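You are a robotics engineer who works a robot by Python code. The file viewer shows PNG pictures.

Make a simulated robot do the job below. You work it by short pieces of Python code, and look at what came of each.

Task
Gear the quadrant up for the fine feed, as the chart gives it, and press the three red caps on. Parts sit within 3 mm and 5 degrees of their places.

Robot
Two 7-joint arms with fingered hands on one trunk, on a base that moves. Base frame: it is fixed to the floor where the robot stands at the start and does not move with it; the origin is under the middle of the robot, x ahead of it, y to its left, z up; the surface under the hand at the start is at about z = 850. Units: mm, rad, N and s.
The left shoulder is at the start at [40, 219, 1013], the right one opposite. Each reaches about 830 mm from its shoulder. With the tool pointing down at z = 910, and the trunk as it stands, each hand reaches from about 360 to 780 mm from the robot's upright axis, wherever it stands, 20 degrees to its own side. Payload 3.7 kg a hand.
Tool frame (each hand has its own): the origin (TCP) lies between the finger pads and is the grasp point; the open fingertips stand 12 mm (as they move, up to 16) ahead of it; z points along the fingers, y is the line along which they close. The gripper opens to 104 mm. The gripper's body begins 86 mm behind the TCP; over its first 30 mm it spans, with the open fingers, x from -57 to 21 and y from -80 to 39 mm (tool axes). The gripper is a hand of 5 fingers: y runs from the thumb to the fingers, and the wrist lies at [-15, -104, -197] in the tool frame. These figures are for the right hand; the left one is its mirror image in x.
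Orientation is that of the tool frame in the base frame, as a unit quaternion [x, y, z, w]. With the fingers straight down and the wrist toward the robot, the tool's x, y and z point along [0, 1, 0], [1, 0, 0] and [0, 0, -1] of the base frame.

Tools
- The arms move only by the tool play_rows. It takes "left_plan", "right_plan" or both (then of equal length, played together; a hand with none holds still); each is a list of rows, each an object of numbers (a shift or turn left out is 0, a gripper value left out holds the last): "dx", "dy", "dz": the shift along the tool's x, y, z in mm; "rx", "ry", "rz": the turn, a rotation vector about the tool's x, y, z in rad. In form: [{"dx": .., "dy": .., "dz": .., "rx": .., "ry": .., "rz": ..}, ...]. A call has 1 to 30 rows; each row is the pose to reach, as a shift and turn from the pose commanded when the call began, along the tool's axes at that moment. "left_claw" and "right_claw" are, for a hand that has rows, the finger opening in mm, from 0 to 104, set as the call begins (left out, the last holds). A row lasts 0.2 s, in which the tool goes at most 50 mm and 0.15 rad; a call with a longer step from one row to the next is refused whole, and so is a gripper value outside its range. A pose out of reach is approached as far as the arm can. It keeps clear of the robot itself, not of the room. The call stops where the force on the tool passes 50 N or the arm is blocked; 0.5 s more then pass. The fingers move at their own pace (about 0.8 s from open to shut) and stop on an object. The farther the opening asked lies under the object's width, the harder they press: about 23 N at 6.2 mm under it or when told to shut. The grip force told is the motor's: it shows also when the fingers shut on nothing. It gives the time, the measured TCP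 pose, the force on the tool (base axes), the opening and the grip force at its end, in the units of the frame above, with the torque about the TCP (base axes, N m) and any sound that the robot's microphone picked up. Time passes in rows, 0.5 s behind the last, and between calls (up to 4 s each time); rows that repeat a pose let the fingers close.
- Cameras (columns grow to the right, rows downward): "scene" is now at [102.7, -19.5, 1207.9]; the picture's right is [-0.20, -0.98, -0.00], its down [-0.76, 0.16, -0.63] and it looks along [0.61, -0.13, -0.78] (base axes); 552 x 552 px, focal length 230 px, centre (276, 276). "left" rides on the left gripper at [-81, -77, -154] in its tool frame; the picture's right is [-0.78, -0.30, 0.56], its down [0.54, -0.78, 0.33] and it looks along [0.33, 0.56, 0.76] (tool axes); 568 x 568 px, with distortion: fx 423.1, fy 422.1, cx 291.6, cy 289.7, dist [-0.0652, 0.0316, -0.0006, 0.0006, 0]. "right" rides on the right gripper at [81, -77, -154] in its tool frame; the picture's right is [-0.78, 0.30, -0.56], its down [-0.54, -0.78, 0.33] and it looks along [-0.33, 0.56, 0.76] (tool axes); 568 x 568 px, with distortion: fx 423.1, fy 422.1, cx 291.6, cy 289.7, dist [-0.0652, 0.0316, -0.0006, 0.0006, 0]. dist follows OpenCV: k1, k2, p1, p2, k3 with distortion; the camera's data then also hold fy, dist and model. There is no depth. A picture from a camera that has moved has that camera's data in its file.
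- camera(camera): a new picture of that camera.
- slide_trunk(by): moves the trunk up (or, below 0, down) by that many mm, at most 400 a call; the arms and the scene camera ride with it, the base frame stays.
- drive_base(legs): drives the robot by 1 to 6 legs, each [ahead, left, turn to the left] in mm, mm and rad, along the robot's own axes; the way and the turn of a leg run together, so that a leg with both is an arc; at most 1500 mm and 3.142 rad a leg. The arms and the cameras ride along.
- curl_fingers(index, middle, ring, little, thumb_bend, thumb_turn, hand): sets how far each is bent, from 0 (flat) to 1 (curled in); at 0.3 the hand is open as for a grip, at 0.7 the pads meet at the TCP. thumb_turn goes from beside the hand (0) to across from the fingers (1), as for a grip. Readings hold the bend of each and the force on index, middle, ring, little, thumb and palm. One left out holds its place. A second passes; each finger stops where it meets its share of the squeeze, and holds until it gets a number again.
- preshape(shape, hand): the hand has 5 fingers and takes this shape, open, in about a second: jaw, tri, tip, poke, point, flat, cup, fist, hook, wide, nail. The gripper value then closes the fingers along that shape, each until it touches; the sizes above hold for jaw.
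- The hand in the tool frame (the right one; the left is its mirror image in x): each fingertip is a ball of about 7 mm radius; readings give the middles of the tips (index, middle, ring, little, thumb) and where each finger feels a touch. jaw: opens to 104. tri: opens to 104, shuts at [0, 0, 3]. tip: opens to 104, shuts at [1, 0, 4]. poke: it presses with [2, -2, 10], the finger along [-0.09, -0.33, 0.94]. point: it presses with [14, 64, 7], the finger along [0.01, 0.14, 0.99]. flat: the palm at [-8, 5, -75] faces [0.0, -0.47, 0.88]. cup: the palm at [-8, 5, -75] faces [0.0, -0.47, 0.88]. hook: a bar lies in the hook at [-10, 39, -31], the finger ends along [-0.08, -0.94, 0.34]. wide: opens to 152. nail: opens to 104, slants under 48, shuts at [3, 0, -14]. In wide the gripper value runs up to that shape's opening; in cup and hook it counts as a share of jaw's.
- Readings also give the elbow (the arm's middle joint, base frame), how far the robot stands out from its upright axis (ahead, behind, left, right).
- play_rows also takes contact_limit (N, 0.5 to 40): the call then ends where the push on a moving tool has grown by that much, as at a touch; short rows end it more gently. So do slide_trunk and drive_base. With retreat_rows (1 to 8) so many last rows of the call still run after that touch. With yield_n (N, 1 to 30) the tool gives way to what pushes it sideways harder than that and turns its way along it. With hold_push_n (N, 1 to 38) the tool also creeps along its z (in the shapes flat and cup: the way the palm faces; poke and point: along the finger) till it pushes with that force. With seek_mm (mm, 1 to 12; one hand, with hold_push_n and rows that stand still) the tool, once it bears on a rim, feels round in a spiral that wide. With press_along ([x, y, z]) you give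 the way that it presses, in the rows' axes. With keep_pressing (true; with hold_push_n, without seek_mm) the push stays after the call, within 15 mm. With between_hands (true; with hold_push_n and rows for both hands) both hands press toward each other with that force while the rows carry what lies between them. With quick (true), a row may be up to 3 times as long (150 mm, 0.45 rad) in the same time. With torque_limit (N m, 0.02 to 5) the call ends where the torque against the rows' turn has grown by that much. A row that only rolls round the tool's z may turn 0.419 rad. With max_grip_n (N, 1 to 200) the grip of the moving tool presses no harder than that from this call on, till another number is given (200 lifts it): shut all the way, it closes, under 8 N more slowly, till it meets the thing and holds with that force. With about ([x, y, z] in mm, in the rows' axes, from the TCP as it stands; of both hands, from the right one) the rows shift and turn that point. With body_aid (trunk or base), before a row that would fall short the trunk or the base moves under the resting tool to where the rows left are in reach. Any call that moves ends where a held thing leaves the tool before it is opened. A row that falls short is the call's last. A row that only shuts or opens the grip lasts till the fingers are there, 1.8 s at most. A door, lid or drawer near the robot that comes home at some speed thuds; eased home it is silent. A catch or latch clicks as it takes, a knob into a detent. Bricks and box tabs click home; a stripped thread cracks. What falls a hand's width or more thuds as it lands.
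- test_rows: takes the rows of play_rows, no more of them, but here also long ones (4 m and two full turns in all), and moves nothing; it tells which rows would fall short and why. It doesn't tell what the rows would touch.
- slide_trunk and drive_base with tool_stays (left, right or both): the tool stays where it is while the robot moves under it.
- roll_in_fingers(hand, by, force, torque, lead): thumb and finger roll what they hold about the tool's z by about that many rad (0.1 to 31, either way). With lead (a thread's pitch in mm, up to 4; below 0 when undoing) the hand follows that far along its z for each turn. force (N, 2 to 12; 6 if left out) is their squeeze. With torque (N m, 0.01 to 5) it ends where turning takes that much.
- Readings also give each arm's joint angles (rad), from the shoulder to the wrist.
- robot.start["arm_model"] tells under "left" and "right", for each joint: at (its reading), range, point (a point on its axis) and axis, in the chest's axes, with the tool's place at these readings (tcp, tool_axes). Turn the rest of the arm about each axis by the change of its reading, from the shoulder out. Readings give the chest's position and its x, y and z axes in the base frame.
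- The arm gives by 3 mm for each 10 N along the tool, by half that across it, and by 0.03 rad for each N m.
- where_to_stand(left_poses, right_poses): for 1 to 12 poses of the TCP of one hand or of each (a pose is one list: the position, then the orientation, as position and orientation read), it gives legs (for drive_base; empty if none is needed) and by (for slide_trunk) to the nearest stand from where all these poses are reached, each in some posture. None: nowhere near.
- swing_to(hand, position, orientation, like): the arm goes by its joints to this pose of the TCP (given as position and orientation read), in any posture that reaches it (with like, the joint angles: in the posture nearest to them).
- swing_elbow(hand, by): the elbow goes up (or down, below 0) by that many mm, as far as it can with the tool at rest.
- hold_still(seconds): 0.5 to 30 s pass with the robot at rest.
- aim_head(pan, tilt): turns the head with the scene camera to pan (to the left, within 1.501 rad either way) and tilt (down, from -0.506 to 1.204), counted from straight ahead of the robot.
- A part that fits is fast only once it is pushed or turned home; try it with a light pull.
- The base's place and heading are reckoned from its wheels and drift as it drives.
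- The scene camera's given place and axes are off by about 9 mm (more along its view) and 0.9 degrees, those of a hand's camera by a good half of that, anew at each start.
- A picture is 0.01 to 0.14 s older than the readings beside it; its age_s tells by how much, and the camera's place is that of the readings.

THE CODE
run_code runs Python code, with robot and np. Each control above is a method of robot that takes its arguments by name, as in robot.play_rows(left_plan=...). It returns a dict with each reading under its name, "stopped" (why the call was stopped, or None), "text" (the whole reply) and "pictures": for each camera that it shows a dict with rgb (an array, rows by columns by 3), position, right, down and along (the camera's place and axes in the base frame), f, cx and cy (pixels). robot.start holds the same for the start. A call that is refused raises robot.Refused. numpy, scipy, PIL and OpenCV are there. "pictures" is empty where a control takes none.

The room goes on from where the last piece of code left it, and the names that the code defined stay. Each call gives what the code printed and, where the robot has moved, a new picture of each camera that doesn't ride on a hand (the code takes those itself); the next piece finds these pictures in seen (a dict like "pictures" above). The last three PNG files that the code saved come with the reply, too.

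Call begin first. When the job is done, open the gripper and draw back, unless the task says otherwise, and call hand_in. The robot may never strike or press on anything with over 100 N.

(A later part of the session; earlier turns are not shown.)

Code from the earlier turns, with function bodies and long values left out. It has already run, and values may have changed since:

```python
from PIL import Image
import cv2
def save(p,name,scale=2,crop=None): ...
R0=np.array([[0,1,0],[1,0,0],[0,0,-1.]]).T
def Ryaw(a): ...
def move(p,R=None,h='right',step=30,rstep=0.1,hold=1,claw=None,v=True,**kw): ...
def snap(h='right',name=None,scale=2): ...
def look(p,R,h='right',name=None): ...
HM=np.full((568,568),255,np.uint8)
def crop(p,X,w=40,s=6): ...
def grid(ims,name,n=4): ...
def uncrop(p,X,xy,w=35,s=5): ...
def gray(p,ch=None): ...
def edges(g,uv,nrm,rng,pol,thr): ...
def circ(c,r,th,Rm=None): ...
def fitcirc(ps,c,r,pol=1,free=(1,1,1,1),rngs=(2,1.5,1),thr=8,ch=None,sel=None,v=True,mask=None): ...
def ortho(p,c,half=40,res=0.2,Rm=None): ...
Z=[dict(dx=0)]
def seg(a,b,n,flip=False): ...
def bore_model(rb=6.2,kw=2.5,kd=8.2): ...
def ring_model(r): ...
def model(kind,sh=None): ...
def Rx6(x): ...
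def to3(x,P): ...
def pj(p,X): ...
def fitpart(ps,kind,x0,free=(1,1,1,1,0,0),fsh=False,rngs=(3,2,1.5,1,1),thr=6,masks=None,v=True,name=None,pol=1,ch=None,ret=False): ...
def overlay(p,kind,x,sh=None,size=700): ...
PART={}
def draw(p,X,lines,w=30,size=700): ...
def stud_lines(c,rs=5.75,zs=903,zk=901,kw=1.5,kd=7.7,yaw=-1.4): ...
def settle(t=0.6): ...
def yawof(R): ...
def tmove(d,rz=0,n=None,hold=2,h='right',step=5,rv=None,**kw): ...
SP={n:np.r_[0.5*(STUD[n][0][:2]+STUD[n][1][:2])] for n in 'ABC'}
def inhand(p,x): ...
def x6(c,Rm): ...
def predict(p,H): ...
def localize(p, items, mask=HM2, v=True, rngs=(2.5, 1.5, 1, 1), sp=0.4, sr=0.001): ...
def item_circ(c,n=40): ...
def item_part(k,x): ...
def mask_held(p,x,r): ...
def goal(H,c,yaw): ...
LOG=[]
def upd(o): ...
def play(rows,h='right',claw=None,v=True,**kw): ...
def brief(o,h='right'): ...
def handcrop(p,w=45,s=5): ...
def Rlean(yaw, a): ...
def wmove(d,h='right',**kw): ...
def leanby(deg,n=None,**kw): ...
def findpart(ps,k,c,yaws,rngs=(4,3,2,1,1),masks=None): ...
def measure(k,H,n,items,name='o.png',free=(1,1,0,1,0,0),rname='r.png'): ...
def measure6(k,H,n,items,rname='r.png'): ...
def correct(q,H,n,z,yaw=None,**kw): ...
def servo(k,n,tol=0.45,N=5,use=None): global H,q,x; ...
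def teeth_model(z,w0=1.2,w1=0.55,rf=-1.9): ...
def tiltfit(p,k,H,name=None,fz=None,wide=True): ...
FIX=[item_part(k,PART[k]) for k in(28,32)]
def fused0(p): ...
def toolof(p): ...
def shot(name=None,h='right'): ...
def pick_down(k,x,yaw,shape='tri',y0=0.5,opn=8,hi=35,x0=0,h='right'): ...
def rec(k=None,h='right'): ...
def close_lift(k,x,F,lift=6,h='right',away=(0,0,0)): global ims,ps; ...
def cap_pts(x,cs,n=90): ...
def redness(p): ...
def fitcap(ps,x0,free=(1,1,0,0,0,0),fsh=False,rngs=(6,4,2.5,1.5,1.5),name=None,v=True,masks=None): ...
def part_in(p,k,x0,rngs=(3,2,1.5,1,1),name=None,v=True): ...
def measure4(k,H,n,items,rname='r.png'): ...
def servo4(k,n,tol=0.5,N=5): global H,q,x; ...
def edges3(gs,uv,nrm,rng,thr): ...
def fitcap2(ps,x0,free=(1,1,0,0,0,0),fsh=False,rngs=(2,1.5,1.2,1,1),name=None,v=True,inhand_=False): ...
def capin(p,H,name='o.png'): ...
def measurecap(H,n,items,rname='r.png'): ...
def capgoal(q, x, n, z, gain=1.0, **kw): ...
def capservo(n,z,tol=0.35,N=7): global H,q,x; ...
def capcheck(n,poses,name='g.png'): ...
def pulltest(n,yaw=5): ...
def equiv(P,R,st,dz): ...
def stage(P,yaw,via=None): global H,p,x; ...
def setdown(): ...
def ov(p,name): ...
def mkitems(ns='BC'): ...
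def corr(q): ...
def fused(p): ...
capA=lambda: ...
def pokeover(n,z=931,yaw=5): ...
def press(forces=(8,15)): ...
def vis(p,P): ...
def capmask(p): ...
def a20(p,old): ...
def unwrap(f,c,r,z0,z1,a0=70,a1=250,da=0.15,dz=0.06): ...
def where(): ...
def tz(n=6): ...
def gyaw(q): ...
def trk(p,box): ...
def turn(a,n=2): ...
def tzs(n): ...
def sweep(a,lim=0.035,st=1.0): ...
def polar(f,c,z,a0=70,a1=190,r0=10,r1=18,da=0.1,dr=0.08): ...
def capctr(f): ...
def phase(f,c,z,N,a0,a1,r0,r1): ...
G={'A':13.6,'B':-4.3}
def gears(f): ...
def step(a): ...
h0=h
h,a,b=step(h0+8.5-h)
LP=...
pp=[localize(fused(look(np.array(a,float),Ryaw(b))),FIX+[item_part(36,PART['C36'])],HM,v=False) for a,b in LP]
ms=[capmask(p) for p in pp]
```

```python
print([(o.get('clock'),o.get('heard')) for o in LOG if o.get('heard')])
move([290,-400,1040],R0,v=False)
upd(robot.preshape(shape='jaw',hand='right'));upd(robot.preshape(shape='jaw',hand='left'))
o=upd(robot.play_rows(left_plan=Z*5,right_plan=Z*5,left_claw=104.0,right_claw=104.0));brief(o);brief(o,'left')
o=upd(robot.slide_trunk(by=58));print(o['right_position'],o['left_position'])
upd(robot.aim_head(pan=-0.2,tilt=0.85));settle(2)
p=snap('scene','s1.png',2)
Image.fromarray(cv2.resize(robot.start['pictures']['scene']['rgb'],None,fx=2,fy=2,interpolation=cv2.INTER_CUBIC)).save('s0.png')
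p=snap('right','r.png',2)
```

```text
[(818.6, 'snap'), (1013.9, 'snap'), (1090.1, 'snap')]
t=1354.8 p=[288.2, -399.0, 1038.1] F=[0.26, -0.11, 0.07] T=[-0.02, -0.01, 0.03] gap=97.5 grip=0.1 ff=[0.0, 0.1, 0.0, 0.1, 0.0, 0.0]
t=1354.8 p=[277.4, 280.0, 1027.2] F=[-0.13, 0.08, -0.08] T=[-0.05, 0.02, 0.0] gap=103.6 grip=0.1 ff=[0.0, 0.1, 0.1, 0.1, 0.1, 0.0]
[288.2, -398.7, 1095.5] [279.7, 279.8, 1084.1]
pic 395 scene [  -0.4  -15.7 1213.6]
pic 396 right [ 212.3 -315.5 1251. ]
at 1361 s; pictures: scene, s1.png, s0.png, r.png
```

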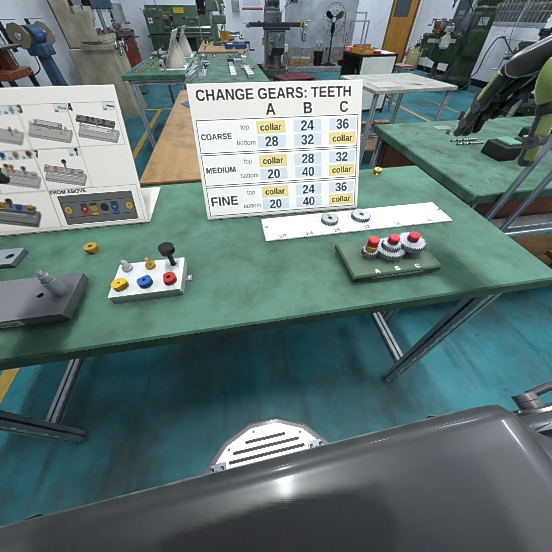

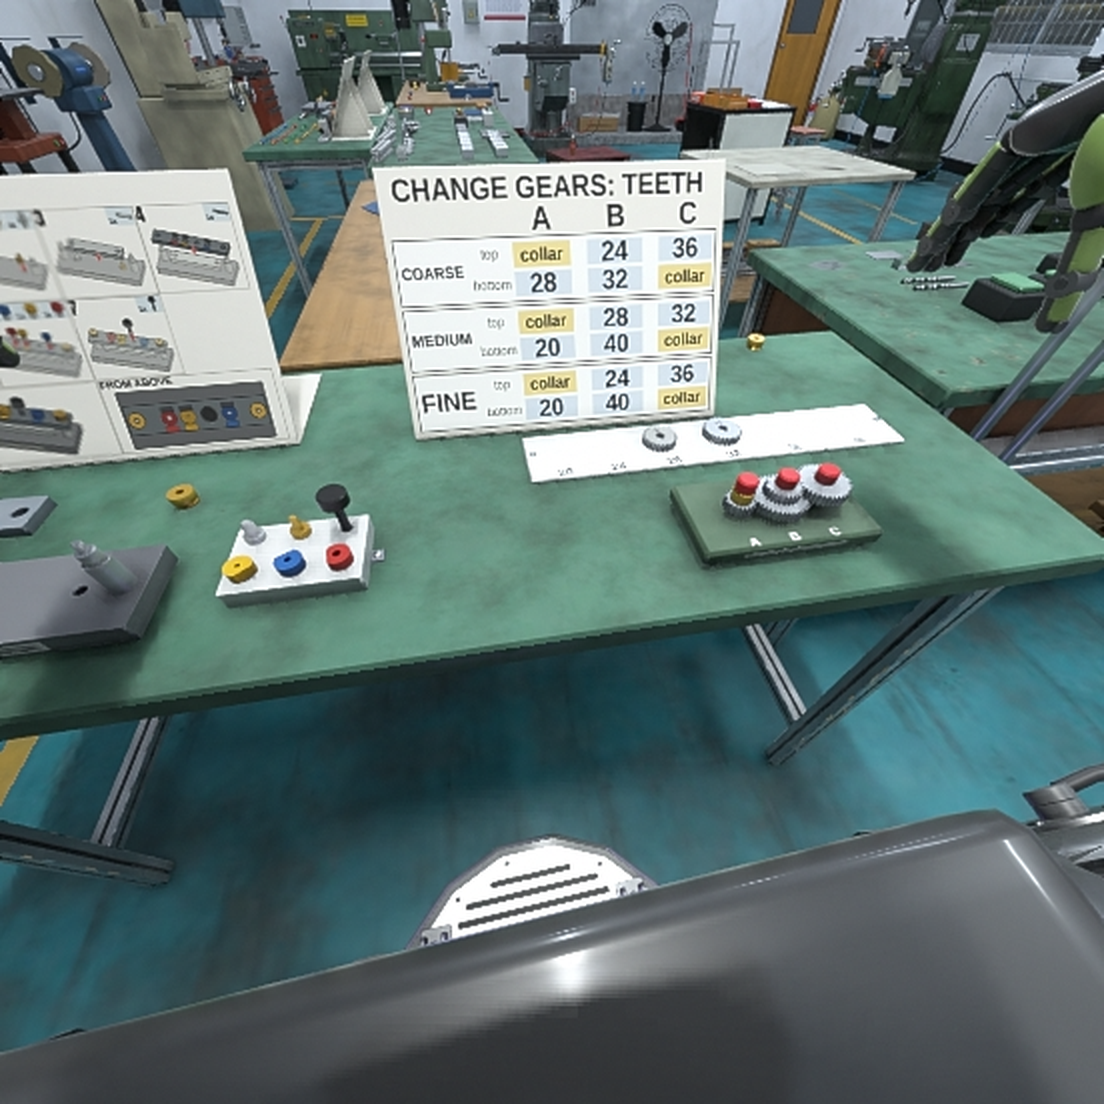

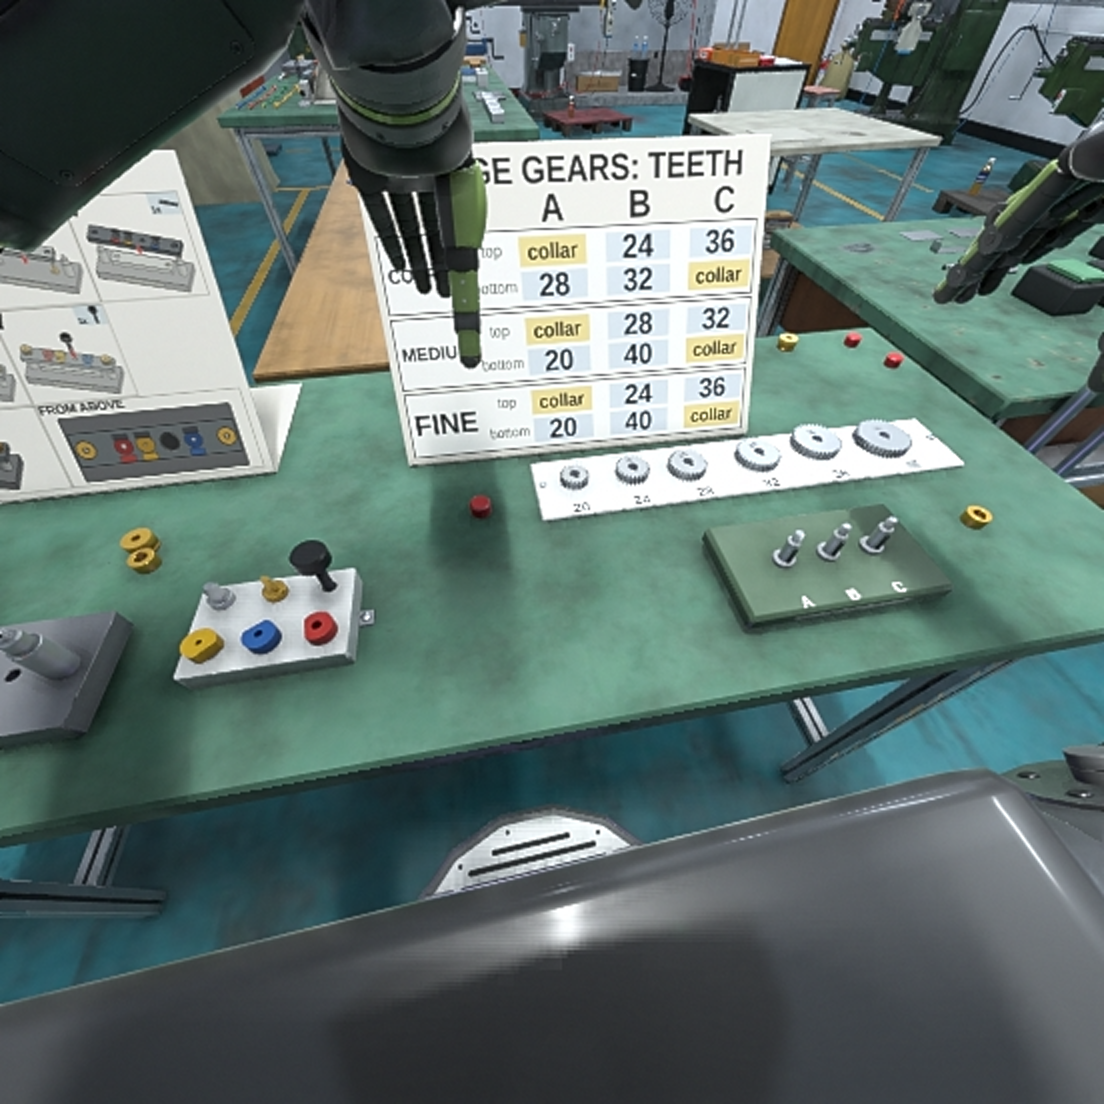

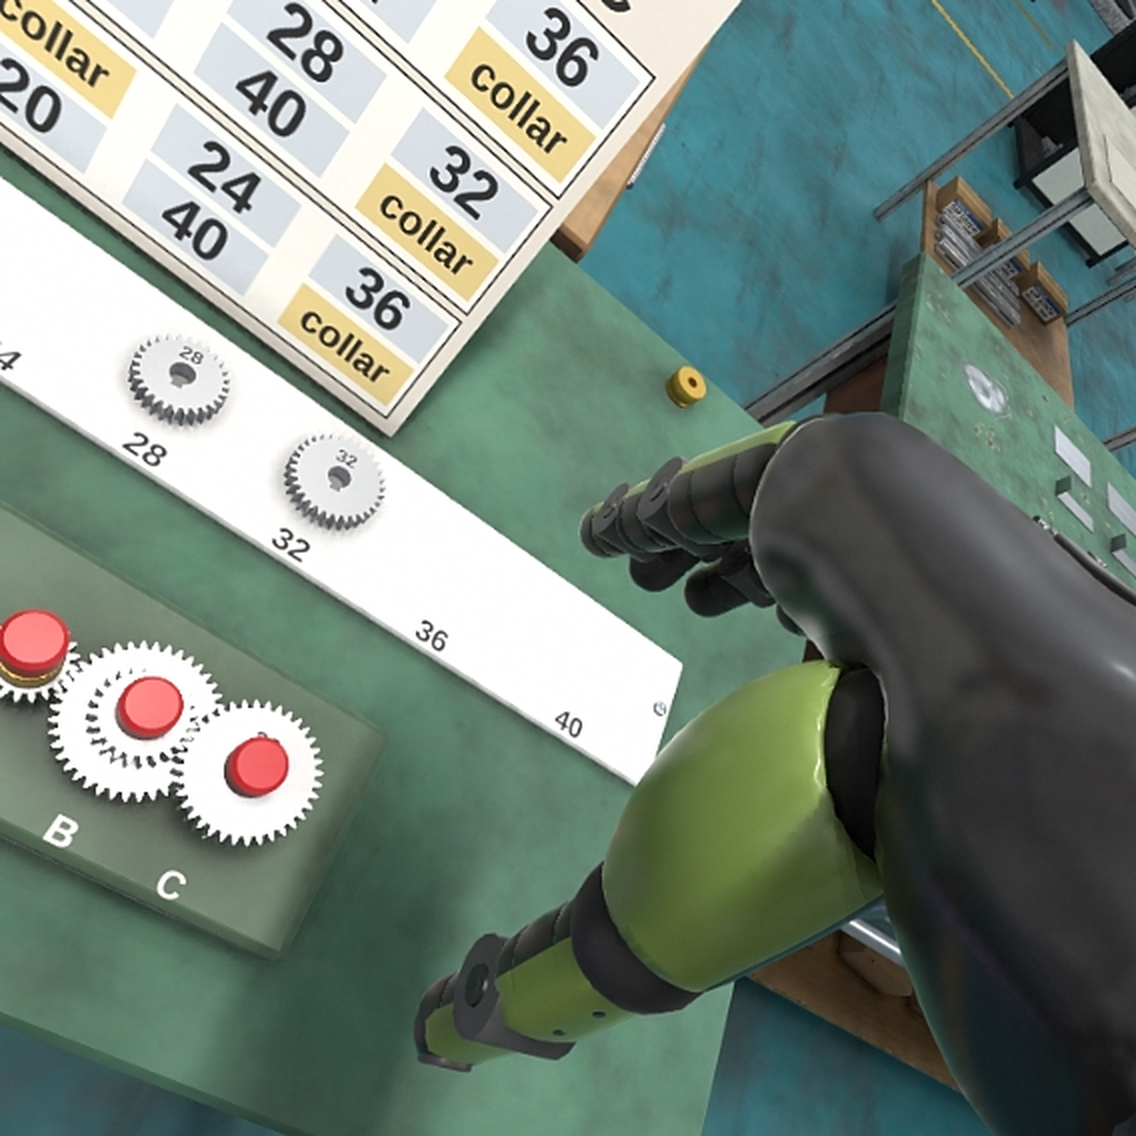

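Request:
hand_in()

```text
Handed in.
```

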